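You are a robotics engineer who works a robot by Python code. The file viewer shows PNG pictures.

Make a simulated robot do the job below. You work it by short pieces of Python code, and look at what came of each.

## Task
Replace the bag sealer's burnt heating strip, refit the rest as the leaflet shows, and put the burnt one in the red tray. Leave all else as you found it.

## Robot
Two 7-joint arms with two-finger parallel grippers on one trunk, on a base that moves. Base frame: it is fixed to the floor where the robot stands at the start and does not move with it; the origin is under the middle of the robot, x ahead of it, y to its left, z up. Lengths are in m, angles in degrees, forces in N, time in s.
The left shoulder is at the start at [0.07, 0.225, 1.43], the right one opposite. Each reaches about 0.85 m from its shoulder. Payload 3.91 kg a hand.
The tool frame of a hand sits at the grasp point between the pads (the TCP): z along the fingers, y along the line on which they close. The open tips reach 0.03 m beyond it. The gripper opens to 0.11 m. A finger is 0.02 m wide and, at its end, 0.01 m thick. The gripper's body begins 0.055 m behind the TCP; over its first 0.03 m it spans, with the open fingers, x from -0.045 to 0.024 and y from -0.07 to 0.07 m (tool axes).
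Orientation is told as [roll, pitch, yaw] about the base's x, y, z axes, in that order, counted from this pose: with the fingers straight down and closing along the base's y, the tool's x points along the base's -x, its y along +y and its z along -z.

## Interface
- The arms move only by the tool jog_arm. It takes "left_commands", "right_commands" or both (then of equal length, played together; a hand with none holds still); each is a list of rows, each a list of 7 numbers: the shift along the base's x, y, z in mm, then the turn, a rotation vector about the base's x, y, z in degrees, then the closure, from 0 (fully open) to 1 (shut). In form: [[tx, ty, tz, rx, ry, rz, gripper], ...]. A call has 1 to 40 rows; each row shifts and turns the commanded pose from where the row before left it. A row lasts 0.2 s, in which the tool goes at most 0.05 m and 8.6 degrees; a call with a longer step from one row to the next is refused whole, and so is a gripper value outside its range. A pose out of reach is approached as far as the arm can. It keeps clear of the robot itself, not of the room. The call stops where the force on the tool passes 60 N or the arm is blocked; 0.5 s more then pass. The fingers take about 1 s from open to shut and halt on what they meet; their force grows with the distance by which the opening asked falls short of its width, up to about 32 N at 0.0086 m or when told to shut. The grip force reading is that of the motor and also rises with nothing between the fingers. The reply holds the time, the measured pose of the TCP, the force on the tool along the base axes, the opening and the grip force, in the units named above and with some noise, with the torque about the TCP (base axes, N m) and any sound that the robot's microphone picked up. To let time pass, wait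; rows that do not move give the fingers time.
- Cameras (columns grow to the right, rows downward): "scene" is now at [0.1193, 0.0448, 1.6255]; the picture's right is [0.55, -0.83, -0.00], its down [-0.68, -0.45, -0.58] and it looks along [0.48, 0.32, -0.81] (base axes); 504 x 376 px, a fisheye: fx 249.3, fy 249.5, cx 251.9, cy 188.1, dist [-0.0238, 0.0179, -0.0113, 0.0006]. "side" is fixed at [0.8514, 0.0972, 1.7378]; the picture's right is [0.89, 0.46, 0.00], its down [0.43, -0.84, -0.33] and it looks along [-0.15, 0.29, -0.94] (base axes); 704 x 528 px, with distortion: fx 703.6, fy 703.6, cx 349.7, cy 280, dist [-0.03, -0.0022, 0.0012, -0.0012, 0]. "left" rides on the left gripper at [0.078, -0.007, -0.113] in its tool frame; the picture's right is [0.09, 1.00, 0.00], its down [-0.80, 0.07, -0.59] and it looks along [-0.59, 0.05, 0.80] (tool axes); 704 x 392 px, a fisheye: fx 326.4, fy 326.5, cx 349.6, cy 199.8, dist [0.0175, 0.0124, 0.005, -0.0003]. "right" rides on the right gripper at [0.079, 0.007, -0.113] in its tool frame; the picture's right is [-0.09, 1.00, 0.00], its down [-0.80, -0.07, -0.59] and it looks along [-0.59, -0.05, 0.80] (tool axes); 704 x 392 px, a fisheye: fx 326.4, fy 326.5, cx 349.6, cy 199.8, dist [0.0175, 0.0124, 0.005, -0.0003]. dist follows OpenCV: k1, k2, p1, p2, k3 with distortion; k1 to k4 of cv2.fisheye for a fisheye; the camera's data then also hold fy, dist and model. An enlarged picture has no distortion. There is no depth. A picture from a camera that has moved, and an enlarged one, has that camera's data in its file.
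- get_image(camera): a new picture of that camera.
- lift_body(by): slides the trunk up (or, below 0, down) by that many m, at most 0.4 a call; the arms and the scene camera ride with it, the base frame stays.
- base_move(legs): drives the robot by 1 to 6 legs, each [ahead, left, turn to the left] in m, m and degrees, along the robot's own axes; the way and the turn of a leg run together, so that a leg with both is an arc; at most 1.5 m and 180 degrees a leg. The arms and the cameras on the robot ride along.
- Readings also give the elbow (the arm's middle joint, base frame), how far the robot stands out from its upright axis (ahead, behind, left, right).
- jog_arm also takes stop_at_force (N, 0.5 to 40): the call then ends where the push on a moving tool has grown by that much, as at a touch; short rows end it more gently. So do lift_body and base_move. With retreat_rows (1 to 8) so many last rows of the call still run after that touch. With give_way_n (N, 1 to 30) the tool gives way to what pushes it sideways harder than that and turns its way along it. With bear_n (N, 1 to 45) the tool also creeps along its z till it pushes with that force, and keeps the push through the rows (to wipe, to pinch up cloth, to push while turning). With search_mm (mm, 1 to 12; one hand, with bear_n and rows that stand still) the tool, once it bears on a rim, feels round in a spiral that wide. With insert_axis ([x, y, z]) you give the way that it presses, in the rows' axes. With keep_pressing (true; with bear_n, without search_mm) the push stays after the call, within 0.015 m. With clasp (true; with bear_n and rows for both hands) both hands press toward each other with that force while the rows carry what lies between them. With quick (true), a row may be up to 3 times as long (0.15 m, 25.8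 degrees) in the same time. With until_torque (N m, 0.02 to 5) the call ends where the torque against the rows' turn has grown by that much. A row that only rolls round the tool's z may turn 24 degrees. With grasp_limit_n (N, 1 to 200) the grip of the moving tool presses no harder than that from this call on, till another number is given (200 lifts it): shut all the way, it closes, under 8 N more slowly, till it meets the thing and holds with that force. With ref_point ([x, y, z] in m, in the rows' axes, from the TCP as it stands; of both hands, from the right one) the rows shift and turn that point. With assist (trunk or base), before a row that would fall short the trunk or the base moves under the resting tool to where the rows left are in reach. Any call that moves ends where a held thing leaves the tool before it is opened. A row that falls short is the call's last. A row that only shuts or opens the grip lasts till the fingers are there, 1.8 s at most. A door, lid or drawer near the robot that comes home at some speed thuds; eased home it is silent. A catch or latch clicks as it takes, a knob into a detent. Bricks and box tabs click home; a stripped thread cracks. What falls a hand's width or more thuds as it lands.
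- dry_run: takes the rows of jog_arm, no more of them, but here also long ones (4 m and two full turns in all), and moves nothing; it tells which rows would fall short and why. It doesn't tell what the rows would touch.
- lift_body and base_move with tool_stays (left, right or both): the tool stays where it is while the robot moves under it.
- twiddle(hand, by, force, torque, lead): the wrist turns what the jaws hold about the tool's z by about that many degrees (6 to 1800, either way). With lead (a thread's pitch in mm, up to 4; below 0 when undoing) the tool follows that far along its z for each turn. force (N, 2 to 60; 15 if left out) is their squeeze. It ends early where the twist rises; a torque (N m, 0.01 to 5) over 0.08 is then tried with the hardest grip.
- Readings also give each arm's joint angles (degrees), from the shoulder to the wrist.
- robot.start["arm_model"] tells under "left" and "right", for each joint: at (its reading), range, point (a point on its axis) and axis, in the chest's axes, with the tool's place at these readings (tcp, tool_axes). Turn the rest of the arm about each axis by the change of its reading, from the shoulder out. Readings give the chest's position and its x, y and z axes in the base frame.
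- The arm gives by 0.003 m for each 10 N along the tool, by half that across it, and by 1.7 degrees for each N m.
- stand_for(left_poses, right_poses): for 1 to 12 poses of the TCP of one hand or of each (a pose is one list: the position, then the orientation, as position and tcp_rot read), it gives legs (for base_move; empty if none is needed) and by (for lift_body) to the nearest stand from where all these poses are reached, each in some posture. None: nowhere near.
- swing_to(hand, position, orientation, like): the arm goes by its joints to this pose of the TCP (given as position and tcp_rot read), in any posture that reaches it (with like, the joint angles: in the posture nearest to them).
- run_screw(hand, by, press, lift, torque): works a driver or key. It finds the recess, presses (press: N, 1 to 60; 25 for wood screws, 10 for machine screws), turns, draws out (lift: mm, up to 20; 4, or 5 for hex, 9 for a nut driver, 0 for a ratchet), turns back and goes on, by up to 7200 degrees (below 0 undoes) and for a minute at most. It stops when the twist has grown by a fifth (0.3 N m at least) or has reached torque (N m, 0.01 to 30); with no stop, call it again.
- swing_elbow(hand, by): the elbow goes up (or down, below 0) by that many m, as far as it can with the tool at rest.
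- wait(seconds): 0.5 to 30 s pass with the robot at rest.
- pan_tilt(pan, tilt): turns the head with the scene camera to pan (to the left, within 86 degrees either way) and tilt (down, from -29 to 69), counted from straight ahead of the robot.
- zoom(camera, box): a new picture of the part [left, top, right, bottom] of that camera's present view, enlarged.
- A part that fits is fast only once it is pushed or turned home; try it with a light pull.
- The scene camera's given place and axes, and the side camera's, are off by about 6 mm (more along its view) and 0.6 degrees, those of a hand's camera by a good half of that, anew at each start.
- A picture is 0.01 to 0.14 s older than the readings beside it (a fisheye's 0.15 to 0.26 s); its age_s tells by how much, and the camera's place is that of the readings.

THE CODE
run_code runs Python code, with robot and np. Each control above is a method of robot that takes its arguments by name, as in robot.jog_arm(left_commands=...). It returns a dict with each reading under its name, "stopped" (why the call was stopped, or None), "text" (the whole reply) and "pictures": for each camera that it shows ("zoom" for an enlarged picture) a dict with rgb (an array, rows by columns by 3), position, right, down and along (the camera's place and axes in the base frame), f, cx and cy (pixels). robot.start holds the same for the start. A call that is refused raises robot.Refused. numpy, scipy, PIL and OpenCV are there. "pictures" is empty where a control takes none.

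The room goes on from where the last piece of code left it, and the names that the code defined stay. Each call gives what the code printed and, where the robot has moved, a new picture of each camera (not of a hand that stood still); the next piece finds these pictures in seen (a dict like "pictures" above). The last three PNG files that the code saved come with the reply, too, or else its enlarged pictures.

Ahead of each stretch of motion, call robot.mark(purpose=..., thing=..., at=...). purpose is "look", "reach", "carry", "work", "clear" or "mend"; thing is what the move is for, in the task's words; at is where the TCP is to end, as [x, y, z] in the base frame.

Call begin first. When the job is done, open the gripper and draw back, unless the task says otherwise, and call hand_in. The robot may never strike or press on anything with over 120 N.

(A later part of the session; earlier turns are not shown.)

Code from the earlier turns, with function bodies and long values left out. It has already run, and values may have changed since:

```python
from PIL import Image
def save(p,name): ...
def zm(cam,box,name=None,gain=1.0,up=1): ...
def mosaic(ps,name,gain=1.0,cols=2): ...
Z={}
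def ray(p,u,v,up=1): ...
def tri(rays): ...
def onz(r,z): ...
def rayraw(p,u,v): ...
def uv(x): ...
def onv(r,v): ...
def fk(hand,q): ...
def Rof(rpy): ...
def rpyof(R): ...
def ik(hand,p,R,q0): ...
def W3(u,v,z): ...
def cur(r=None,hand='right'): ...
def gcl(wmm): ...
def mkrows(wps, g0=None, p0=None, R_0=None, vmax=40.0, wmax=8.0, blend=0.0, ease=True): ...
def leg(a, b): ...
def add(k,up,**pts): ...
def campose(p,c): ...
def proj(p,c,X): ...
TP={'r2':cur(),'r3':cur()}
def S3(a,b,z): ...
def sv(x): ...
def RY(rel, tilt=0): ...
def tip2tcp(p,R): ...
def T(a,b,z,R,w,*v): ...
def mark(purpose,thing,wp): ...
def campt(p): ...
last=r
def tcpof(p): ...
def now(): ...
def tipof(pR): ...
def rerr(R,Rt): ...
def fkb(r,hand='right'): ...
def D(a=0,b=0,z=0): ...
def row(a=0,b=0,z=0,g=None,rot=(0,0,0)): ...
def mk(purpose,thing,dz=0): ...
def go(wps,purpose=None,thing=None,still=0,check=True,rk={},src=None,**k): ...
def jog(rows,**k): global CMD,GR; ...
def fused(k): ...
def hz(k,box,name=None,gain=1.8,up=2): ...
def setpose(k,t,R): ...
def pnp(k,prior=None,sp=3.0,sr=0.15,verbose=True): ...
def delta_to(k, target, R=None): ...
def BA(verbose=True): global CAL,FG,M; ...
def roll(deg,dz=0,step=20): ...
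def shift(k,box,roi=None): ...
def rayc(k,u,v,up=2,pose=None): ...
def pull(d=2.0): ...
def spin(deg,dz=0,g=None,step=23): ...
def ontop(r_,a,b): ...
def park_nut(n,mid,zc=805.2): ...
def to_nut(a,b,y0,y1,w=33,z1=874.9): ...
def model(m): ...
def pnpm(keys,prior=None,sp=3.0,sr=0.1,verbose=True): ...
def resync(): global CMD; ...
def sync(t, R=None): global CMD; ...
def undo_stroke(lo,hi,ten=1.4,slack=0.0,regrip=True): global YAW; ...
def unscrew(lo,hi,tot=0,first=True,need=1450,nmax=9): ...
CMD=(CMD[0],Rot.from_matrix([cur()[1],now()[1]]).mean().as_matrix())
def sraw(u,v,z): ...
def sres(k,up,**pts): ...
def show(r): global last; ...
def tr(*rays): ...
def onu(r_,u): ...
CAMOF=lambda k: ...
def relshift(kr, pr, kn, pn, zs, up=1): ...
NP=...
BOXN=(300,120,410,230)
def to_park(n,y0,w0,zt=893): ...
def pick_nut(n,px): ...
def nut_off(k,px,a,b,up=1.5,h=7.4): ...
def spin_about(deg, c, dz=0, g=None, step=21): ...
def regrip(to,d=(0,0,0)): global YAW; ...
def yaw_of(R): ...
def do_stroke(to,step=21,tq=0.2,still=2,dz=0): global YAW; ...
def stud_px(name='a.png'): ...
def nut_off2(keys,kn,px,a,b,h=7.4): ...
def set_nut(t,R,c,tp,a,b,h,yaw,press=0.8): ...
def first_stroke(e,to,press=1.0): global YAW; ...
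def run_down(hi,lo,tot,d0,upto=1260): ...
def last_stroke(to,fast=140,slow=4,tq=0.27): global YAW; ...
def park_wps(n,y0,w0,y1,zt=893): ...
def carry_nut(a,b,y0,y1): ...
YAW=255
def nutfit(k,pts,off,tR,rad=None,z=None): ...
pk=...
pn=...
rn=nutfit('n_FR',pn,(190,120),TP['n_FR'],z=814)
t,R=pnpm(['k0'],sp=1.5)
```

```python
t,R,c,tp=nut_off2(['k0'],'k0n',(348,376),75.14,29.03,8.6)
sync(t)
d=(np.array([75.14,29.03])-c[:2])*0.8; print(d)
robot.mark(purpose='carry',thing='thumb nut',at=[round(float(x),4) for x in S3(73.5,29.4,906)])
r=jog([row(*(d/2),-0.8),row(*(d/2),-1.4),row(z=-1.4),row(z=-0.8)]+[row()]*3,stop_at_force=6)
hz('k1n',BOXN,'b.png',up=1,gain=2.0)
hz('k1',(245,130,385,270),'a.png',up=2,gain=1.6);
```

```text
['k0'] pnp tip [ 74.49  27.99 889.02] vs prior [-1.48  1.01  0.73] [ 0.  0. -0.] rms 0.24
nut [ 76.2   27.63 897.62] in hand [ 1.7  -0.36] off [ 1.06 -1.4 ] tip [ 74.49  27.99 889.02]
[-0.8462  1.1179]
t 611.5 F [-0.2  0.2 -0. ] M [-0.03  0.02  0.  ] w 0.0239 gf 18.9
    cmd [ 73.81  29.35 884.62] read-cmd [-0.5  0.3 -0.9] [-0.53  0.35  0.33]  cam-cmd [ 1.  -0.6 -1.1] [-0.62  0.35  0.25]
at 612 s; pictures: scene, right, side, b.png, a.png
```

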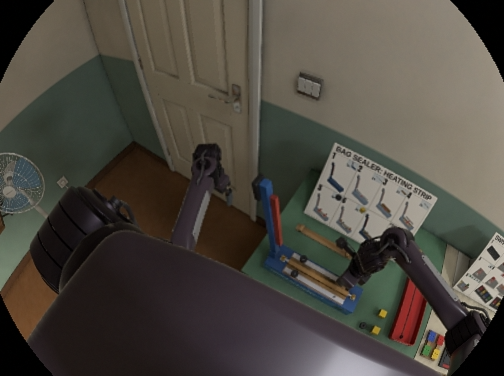

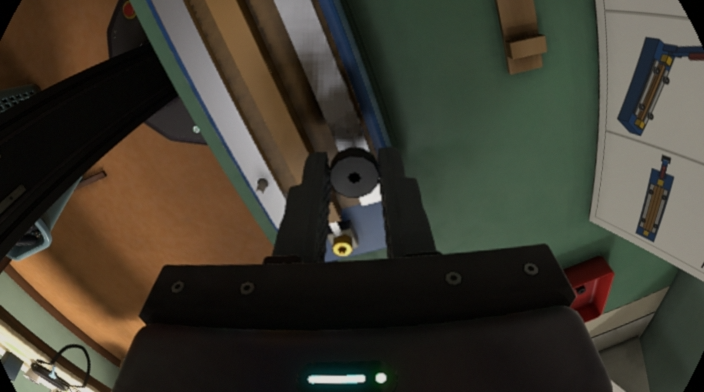

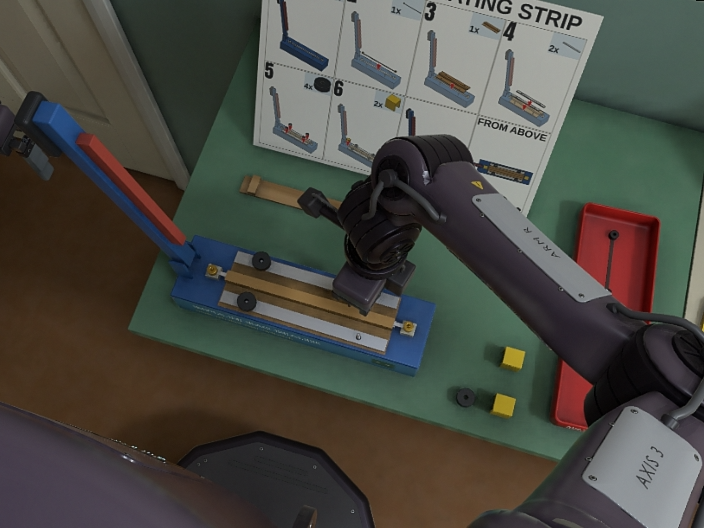

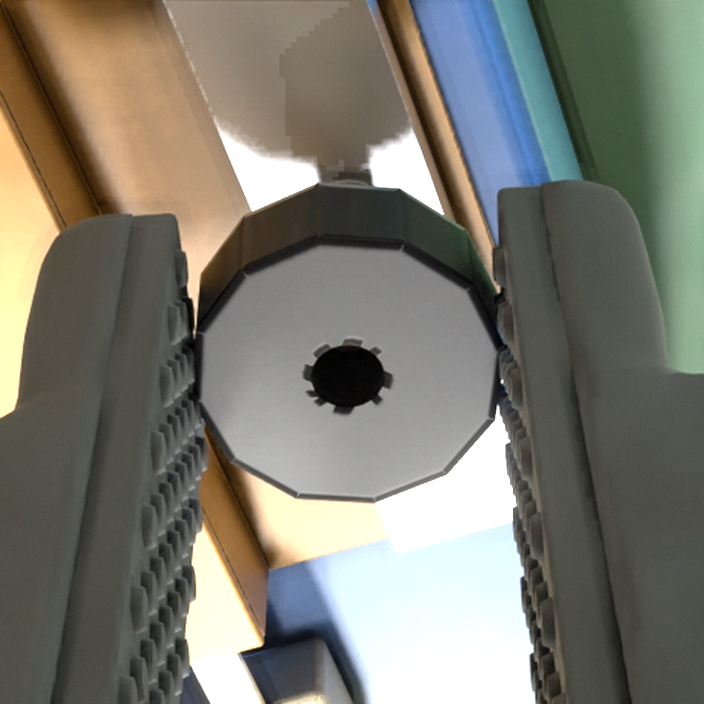

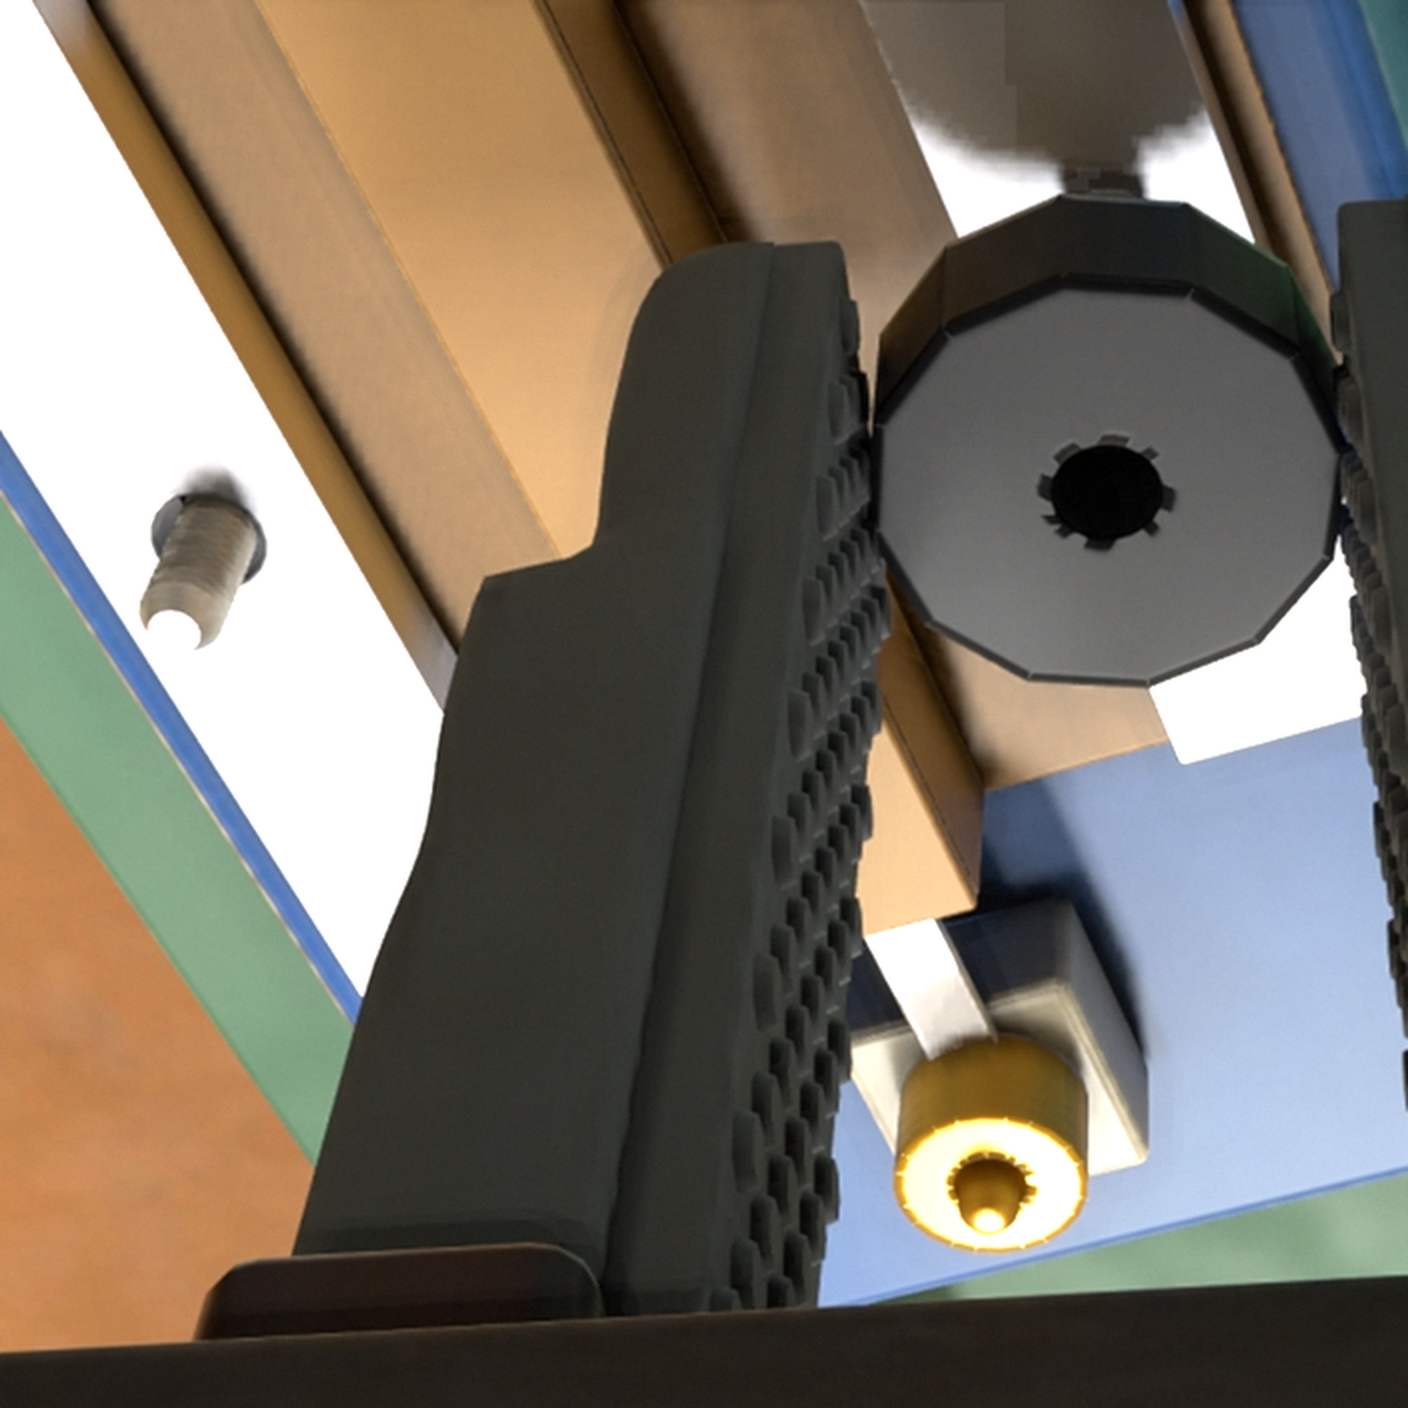

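```python
add('k1',2,studNR=(173,632),postR=(987,1220),ridR_F=(976,905))
t,R,c,tp=nut_off2(['k1'],'k1n',(348,376),75.14,29.03,8.6)
off=np.array([75.14,29.03])-c[:2]; assert np.hypot(*off)<1.2
sync(t); dz=875.2-tp[2]; print(dz)
r=jog([row(z=-1.0),row(z=-1.5)]+[row(z=(dz+2.5)/4)]*4+[row()]*3,stop_at_force=8)
hz('k2n',BOXN,'b.png',up=1,gain=2.0)
hz('k2',(245,130,385,270),'a.png',up=2,gain=1.6);
```

```text
['k1'] pnp tip [ 73.88  29.19 884.04] vs prior [-0.19  0.    0.82] [ 0.01 -0.01 -0.02] rms 0.2
nut [ 75.59  28.85 892.64] in hand [ 1.71 -0.34] off [ 0.45 -0.18] tip [ 73.88  29.19 884.04]
-8.843336054104498
t 613.5 F [-1.  -1.1  1.7] M [ 0.01 -0.03 -0.03] w 0.0237 gf 18.5
    cmd [ 74.06  29.49 875.2 ] read-cmd [0.3 1.1 1.1] [-0.53  0.35  0.33]  cam-cmd [ 1.  -0.9  2.3] [-0.58  0.37  0.22]
at 614 s; pictures: scene, right, side, b.png, a.png
```

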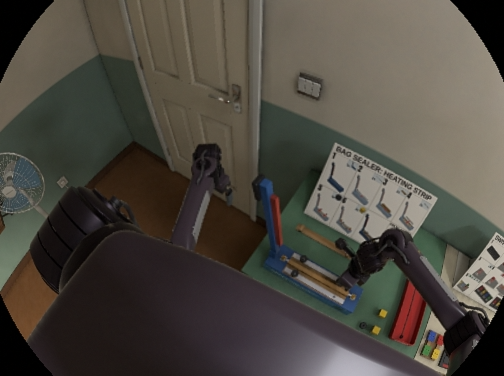

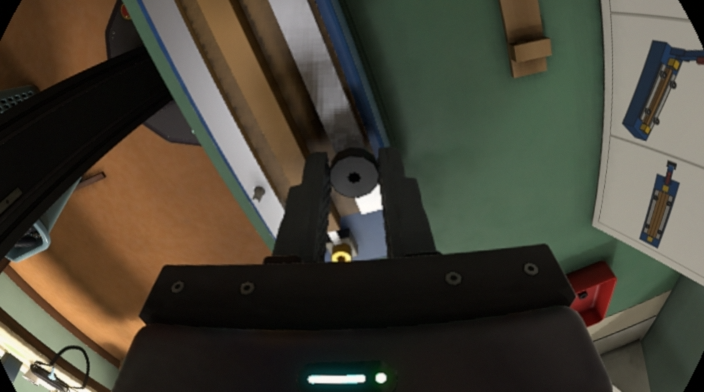

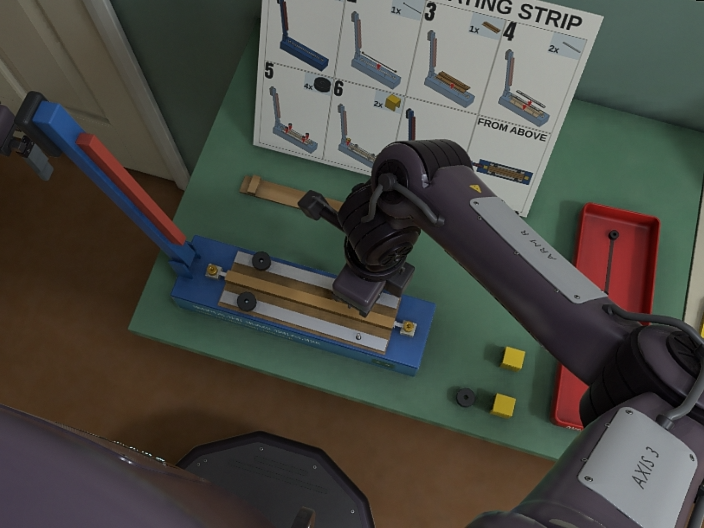

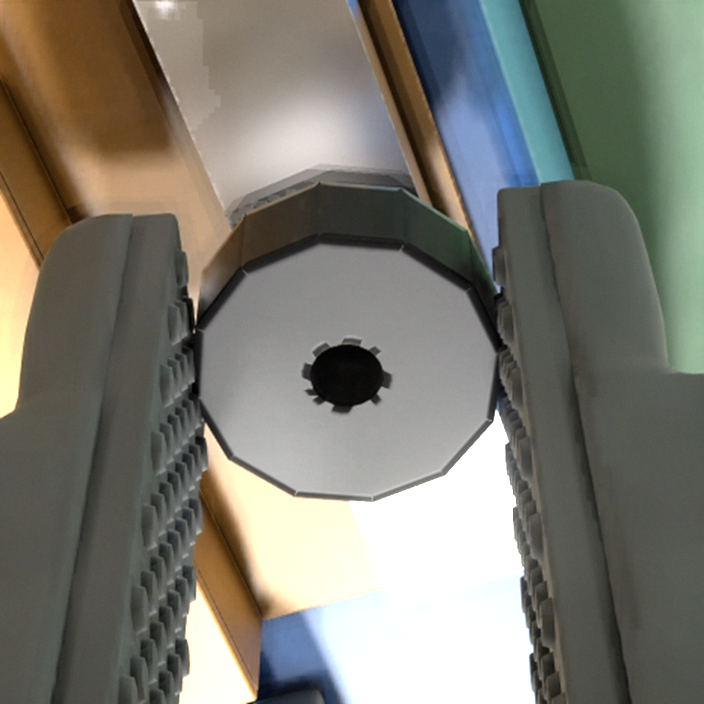

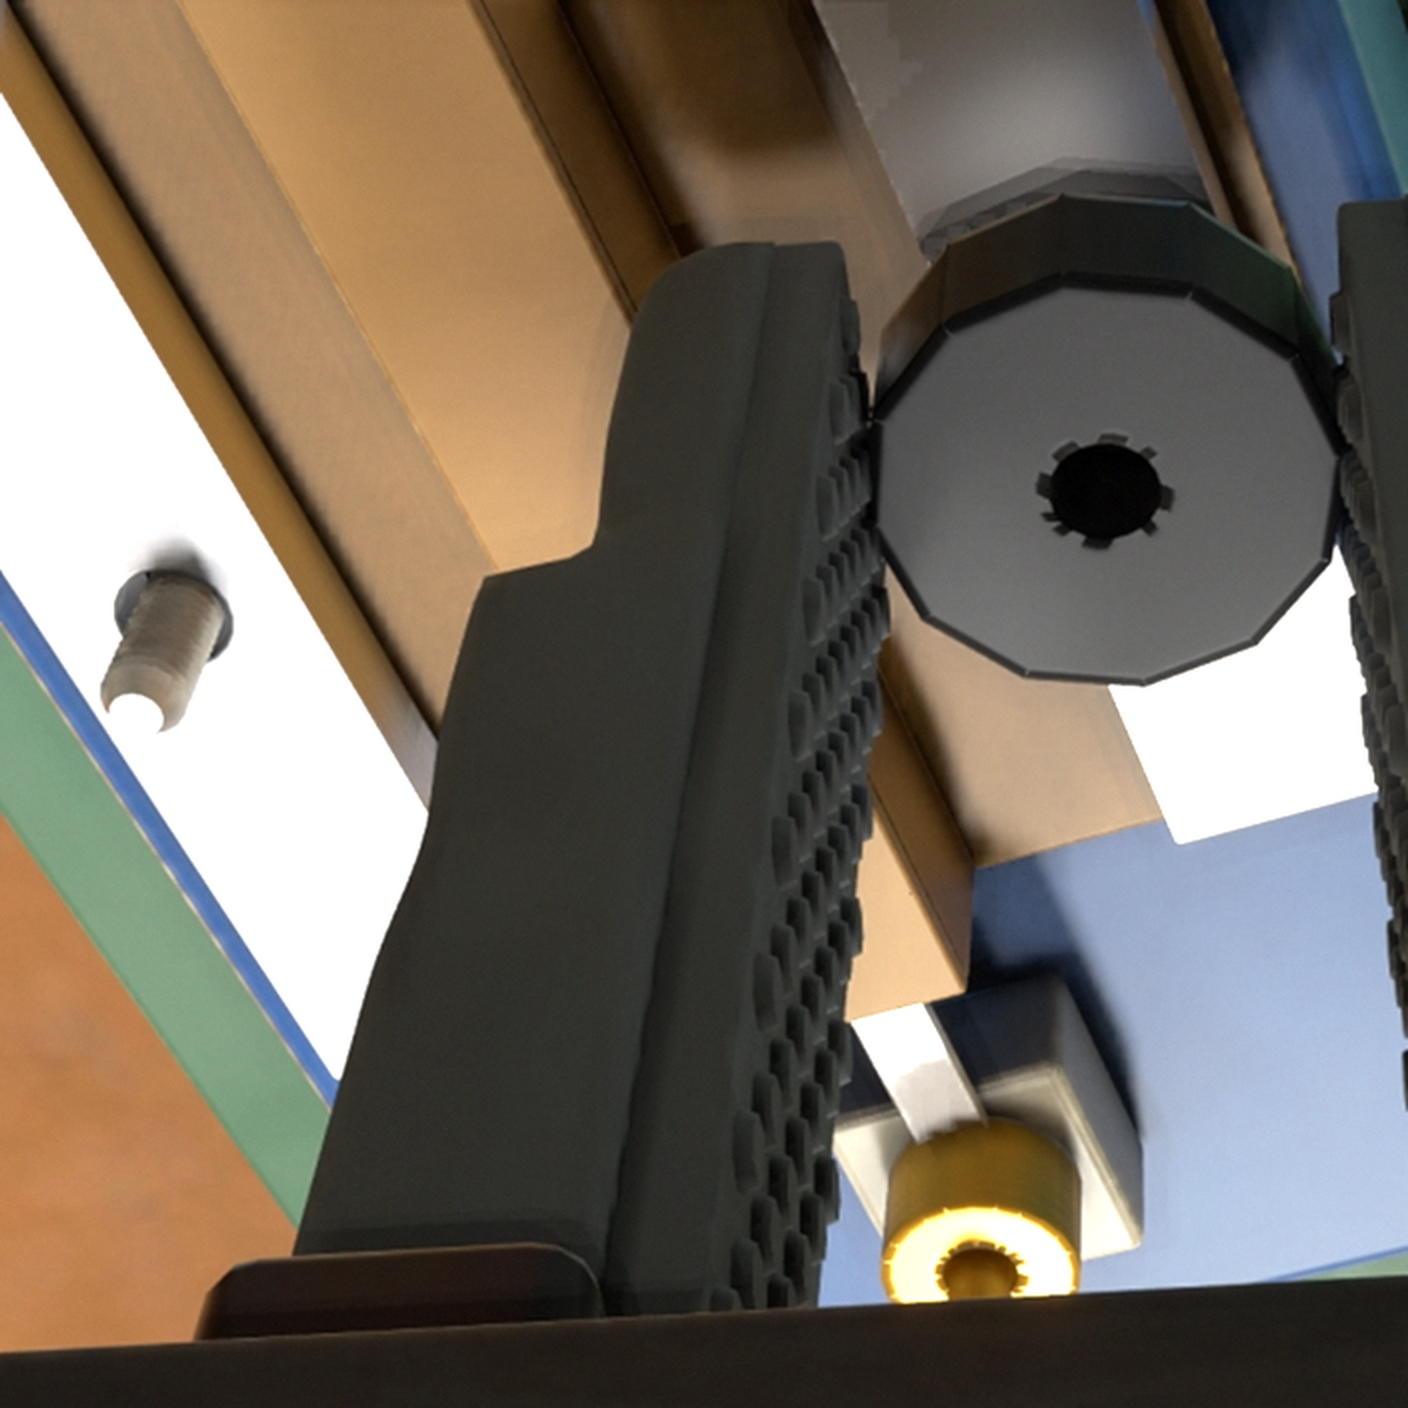

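```python
s0=tipof(CMD); e=np.array([1.5,-0.4]); cc=s0[:2]+e
tot,r=first_stroke(e,0,press=0.7)
print(cc,last['right_joint angles'],last['right_elbow'])
hz('k3n',BOXN,'a.png',up=1,gain=2.5)
def holes(keys,name='b.png'):
    mosaic([{'rgb':np.array(Image.fromarray(np.clip(255*(Z[k]['rgb'][290:430,277:417]/255)**0.6*1.6,0,255).astype('uint8')).resize((560,560),Image.LANCZOS))} for k in keys],name)
holes(['k2n','k3n']);
```

```text
t 617.4 F [-2.7 -1.8  2.2] M [-0.06  0.04  0.01] w 0.0236 gf 18.5
    cmd [ 75.56  27.54 874.5 ] read-cmd [0.6 1.1 1.9] [-0.2  -0.2   0.12]  cam-cmd [0.8 1.4 1.1] [-0.38 -0.23  0.12]
[75.5576 29.0918] [5.2, 4.3, -12.9, 83.2, -65.5, -84.2, 78.5] [0.937, 0.0897, 1.1355]
at 617 s; pictures: scene, right, side, a.png, b.png
```

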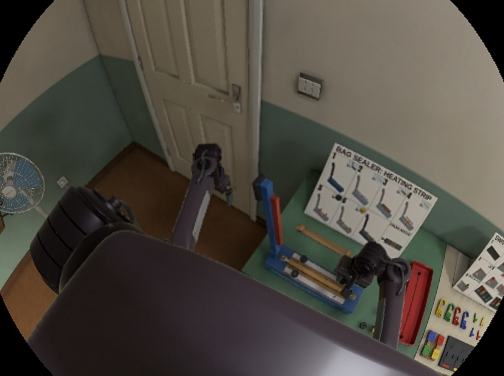

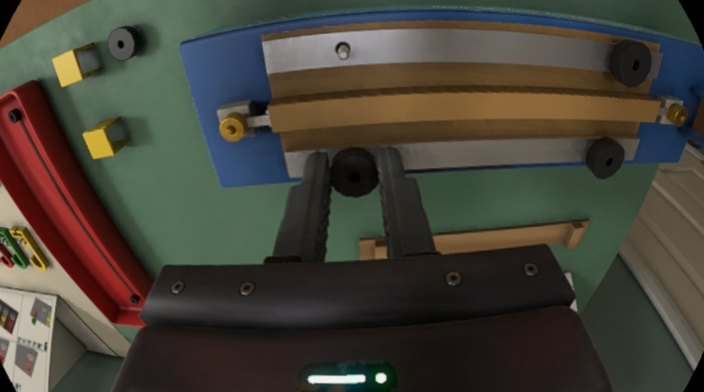

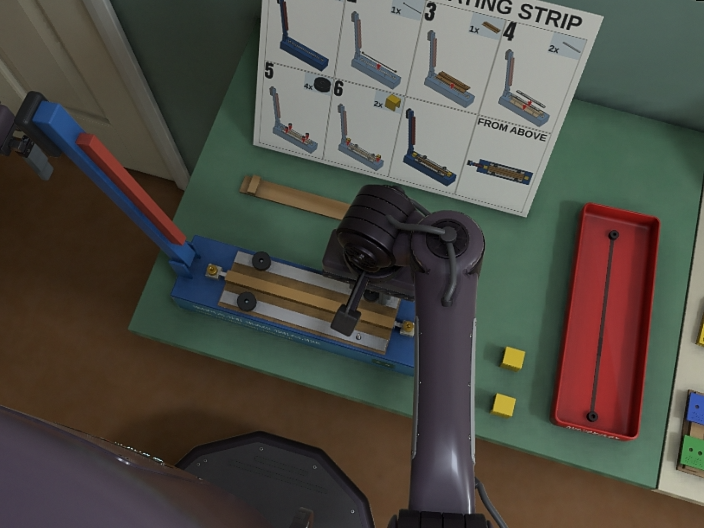

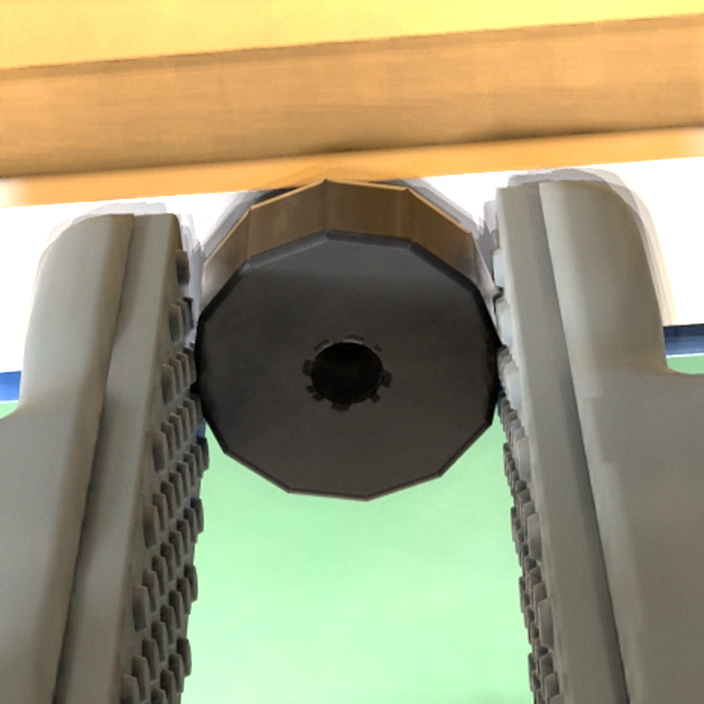

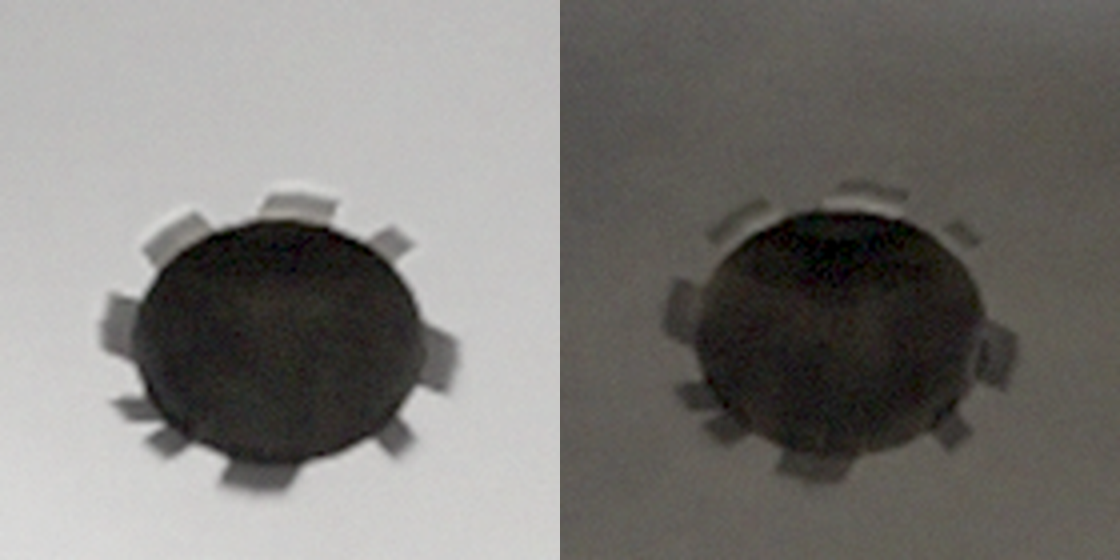

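```python
tot=run_down(255,0,tot,(-0.28,1.33,0.2),upto=1275)
print(tot,last['right_joint angles'],last['right_elbow'])
hz('k4n',BOXN,'a.png',up=1,gain=2.5);
```

```text
t 623.1 F [-0.2 -0.4  0. ] M [0.02 0.03 0.03] w 0.024 gf 19.3
    cmd [ 75.28  28.87 874.7 ] read-cmd [ 0.1 -0.  -0.3] [-0.21  0.37  0.42]  cam-cmd [1.8 0.1 1.7] [-0.36  0.39  0.52]
t 626.4 F [-5.2  4.1 -0.4] M [0.13 0.02 0.03] w 0.024 gf 19.0
    cmd [ 75.28  28.87 874.7 ] read-cmd [-0.4  0.4 -0.8] [-0.1  -0.3  -0.38]  cam-cmd [-0.7  1.6  0.3] [-0.27 -0.27 -0.42]
    turned 255 yaw 0
t 631.6 F [ 0.2 -0.   0.1] M [ 0.03  0.   -0.03] w 0.0231 gf 18.9
    cmd [ 74.89  29.18 874.7 ] read-cmd [ 0.4  0.1 -0.7] [-0.41  0.01  0.12]  cam-cmd [ 2.  -0.1  2. ] [-0.34  0.15  0.21]
t 634.9 F [-1.5 -1.5  0.2] M [-0.04  0.03 -0.08] w 0.0227 gf 17.2
    cmd [ 74.89  29.18 874.7 ] read-cmd [ 0.3  0.4 -1.1] [-0.5  -0.6  -0.07]  cam-cmd [0.9 1.5 1.2] [-0.54 -0.55 -0.05]
    turned 255 yaw 0
t 639.3 F [-0.   0.1 -0.1] M [ 0.01 -0.01  0.06] w 0.0239 gf 19.4
    cmd [ 74.89  29.18 874.7 ] read-cmd [ 0.4  0.1 -0.7] [-0.09  0.44  0.22]  cam-cmd [ 1.3 -0.6  1.6] [-0.11  0.28  0.29]
t 642.6 F [-0. -1. -0.] M [ 0.01  0.06 -0.02] w 0.0235 gf 19.9
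    cmd [ 74.89  29.18 874.7 ] read-cmd [ 0.3  0.3 -1.2] [-0.4  -0.1   0.02]  cam-cmd [ 0.3 -0.4  0.8] [-0.37 -0.12  0.03]
    turned 255 yaw 0
t 647.3 F [-0.3 -0.2 -0. ] M [-0.    0.03 -0.02] w 0.024 gf 17.1
    cmd [ 74.89  29.18 874.7 ] read-cmd [ 0.3  0.1 -1. ] [-0.05  0.22  0.42]  cam-cmd [ 1.5  0.4 -0.2] [-0.11  0.26  0.51]
t 650.6 F [ 0.3 -0.9 -0. ] M [-0.03 -0.01  0.  ] w 0.0239 gf 16.9
    cmd [ 74.89  29.18 874.7 ] read-cmd [-0.3  0.  -1.2] [-0.5  -0.3   0.13]  cam-cmd [1.  0.4 1.1] [-0.42 -0.53  0.19]
    turned 255 yaw 0
1275.0 [-2.2, 1.9, -15.3, 89.8, -22.2, -87.4, 38.1] [0.932, 0.049, 1.1317]
at 651 s; pictures: scene, side, a.png
```

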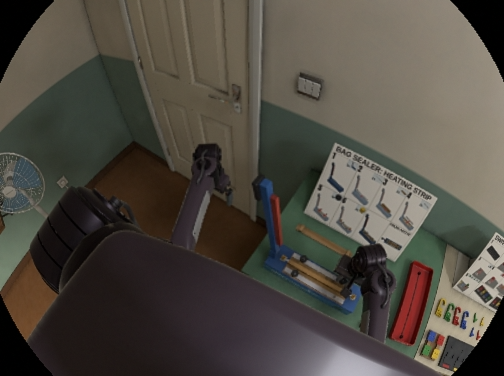

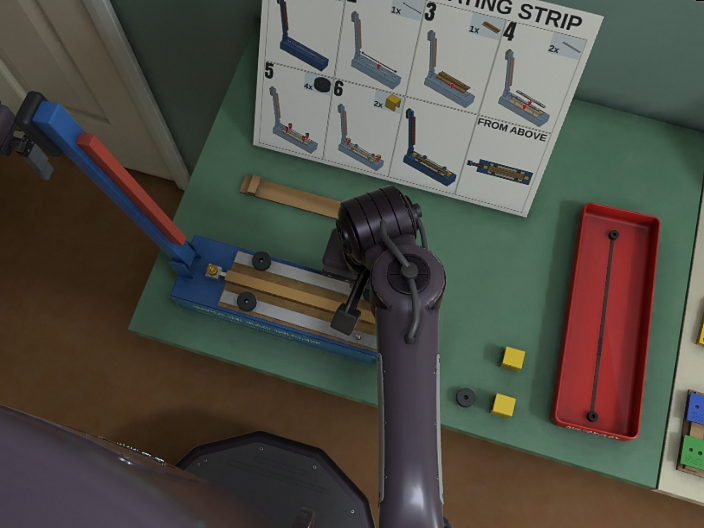

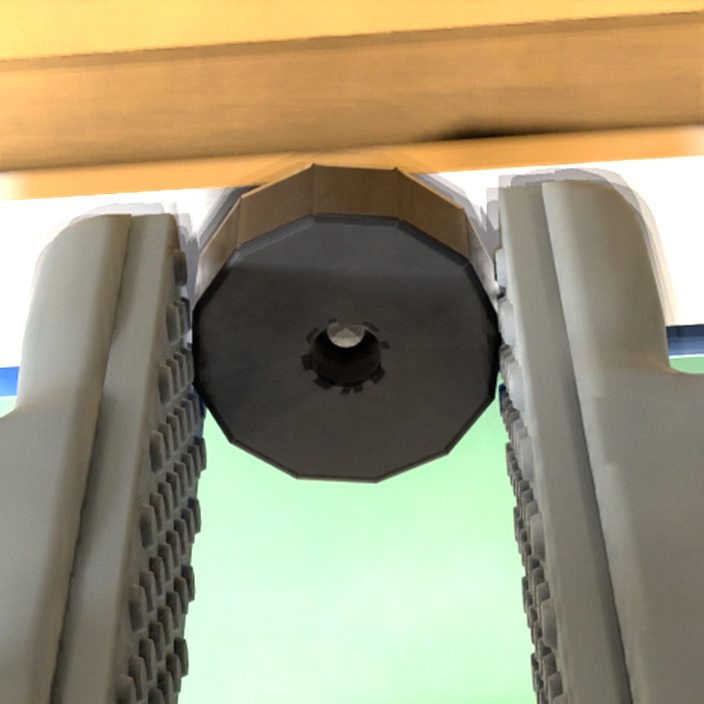

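```python
regrip(255)
a,r=last_stroke(0,fast=170); tot+=a
if not r['stopped']:
    regrip(90); a,r=last_stroke(0,fast=0,slow=3.5); tot+=a
print(tot,last['right_joint angles'],last['right_elbow'])
hz('k5n',BOXN,'a.png',up=1,gain=2.5);
```

```text
t 656.4 F [-0.  -0.3  0.1] M [ 0.03  0.01 -0.02] w 0.0225 gf 18.5
    cmd [ 74.89  29.18 874.7 ] read-cmd [ 0.  -0.7 -0.9] [-0.31  0.39  0.23]  cam-cmd [ 1.8 -0.8  1.1] [-0.32  0.36  0.41]
t 662.1 F [-1.6 -0.3  0.8] M [ 0.1  -0.08 -0.18] w 0.0225 gf 19.0
    stopped in row 18 (right hand): the torque grew by the amount asked; the commanded pose is now the measured one
    on path [ 74.89  29.18 874.7 ]
    cmd [ 74.89  29.18 874.7 ] read-cmd [ 0.2  0.1 -0.8] [ 0.01 -0.36 -0.04]  cam-cmd [-1.2  1.8 -0.7] [ 0.04 -0.21  0.06]
    turned 197 yaw 58
1472.2386363636363 [0.1, 2.8, -13.3, 87.8, -41.6, -86.2, -2.1] [0.9349, 0.0628, 1.1354]
at 662 s; pictures: scene, right, side, a.png
```

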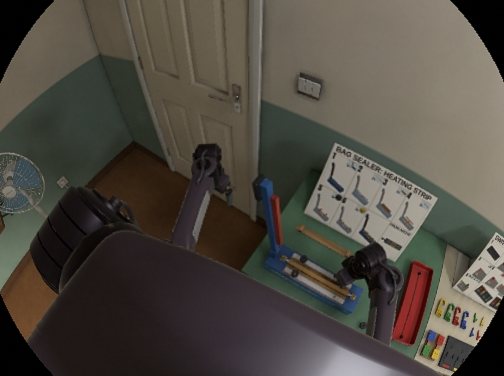

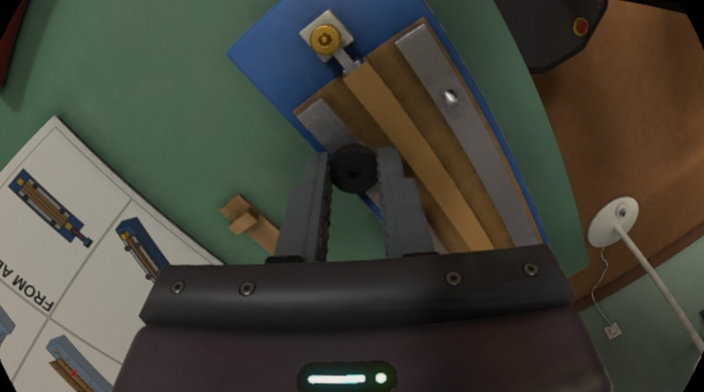

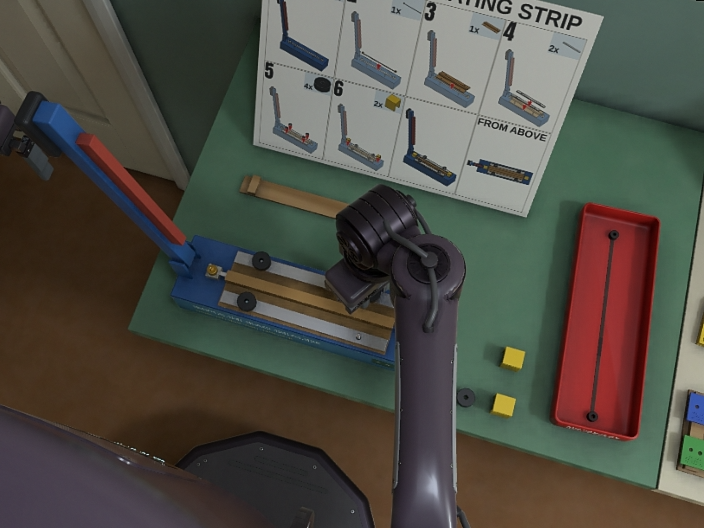

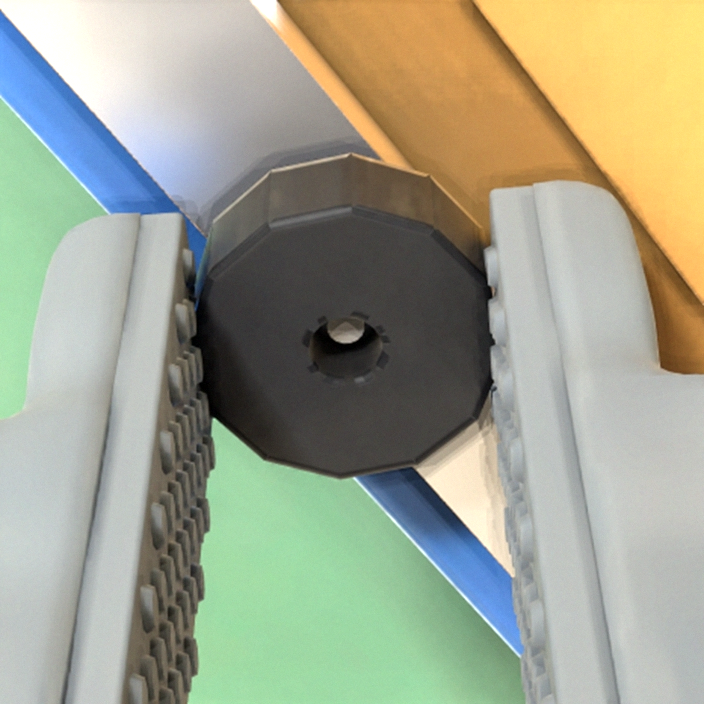

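```python
mk('clear','thumb nut',0)
jog([row(g=gcl(31))])
NP['NR']=NP['NR']+np.array([-0.6,1.6,0])
for y1 in (255,240,225):
    rows=mkrows(park_wps('NR',YAW,31,y1),p0=CMD[0],R_0=CMD[1]); t=robot.dry_run(right_commands=rows)['text']; print(y1,len(rows),t[:200])
    if 'every row' in t: break
else: raise RuntimeError
go(park_wps('NR',YAW,31,y1),'reach','thumb nut',still=2); YAW=y1
print(last['right_joint angles'],last['right_elbow'],last['right joints allow a turn about the tool\'s z of'])
hz('n_NR',BOXN,'a.png',up=1,gain=2.0)
zm('side',(325,275,442,363),'b.png',1.3,1);
```

```text
t 663.0 F [-0.6 -0.4 -0.7] M [ 0.01 -0.05  0.01] w 0.0314 gf 0.0
    cmd [ 74.89  29.18 874.7 ] read-cmd [ 0.7  0.1 -0.6] [-0.07 -0.31  0.56]  cam-cmd [-0.7  0.6 -0.3] [-0.   -0.38  0.57]
255 30 every row is in reach
t 670.1 F [ 0.3 -0.  -0.3] M [ 0.03  0.   -0.01] w 0.0325 gf 0.0
    cmd [230.61 -52.2  807.  ] read-cmd [-2.3  1.5 -1. ] [-0.32 -0.02  0.42]  cam-cmd [-1.1  2.6  0.4] [-0.29  0.09  0.46]
[-3.7, 37.5, -25.6, 88.0, -56.4, -51.2, -172.1] [1.1001, 0.0774, 1.1855] [240.0, -20.0]
at 670 s; pictures: scene, right, side, a.png, b.png
```

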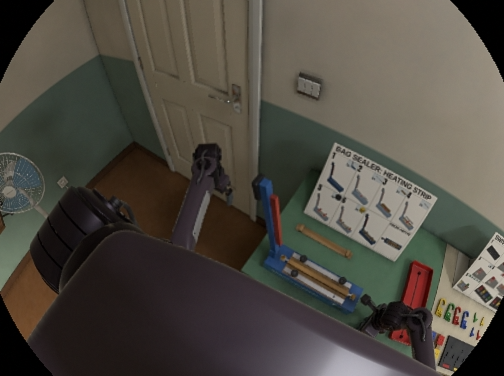

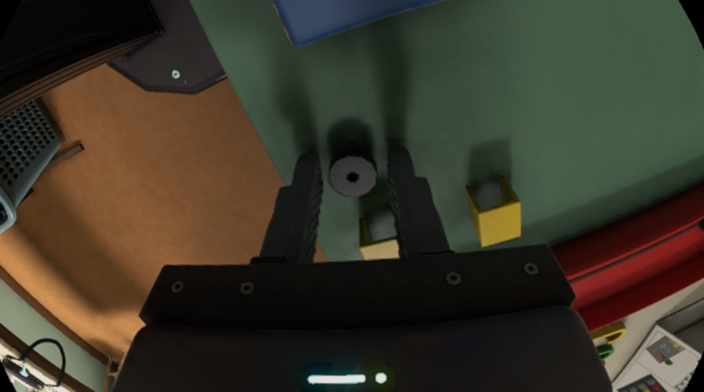

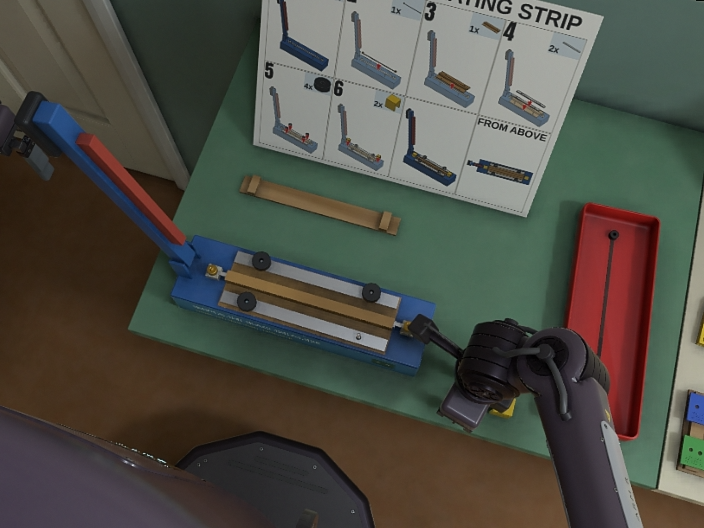

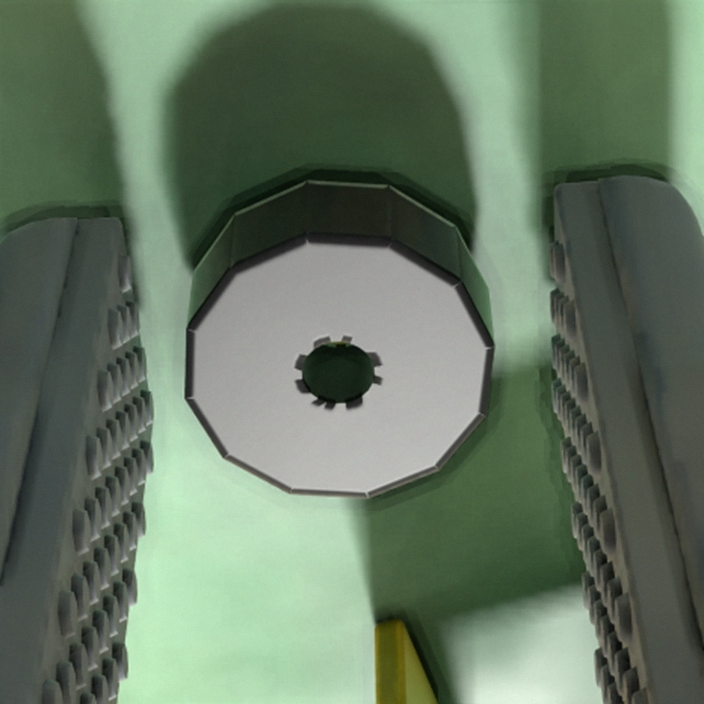

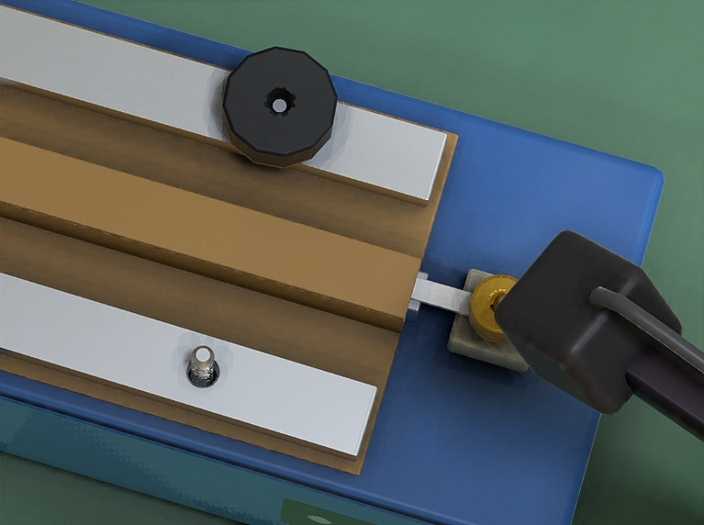

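```python
pick_nut('NR',(338,372.5))
carry_nut(75.14,-29.03,255,255); YAW=255
print(last['right_joint angles'])
hz('m0n',BOXN,'a.png',up=1,gain=2.0)
Image.fromarray(np.clip(Z['m0n']['rgb'][160:520,170:530]*2.2,0,255).astype('uint8')).resize((1080,1080),Image.LANCZOS).save('b.png')
hz('m0',(320,120,480,280),'c.png',up=2,gain=1.6);
```

```text
nut [230.57 -51.4  814.  ] tip [228.92 -50.19 806.31] d [ 1.65 -1.21  0.29]
t 672.1 F [-0.1  0.   0.3] M [0.02 0.03 0.03] w 0.0225 gf 18.9
    cmd [232.26 -53.41 807.29] read-cmd [-1.5  1.3 -0.5] [-0.48  0.13  0.42]  cam-cmd [-1.   0.8  0.9] [-0.57  0.14  0.42]
    resync [231.07 -52.05 806.9 ]
t 675.6 F [-0.1  0.1  0. ] M [ 0.03  0.04 -0.01] w 0.0225 gf 19.2
    cmd [ 75.14 -29.03 888.  ] read-cmd [ 0.6 -0.1 -0.7] [-0.19  0.05  0.52]  cam-cmd [ 0.6 -0.3 -0.3] [-0.32  0.21  0.45]
[38.9, 33.7, -74.9, 94.8, -74.5, -41.6, -115.3]
at 676 s; pictures: scene, right, side, a.png, b.png, c.png
```

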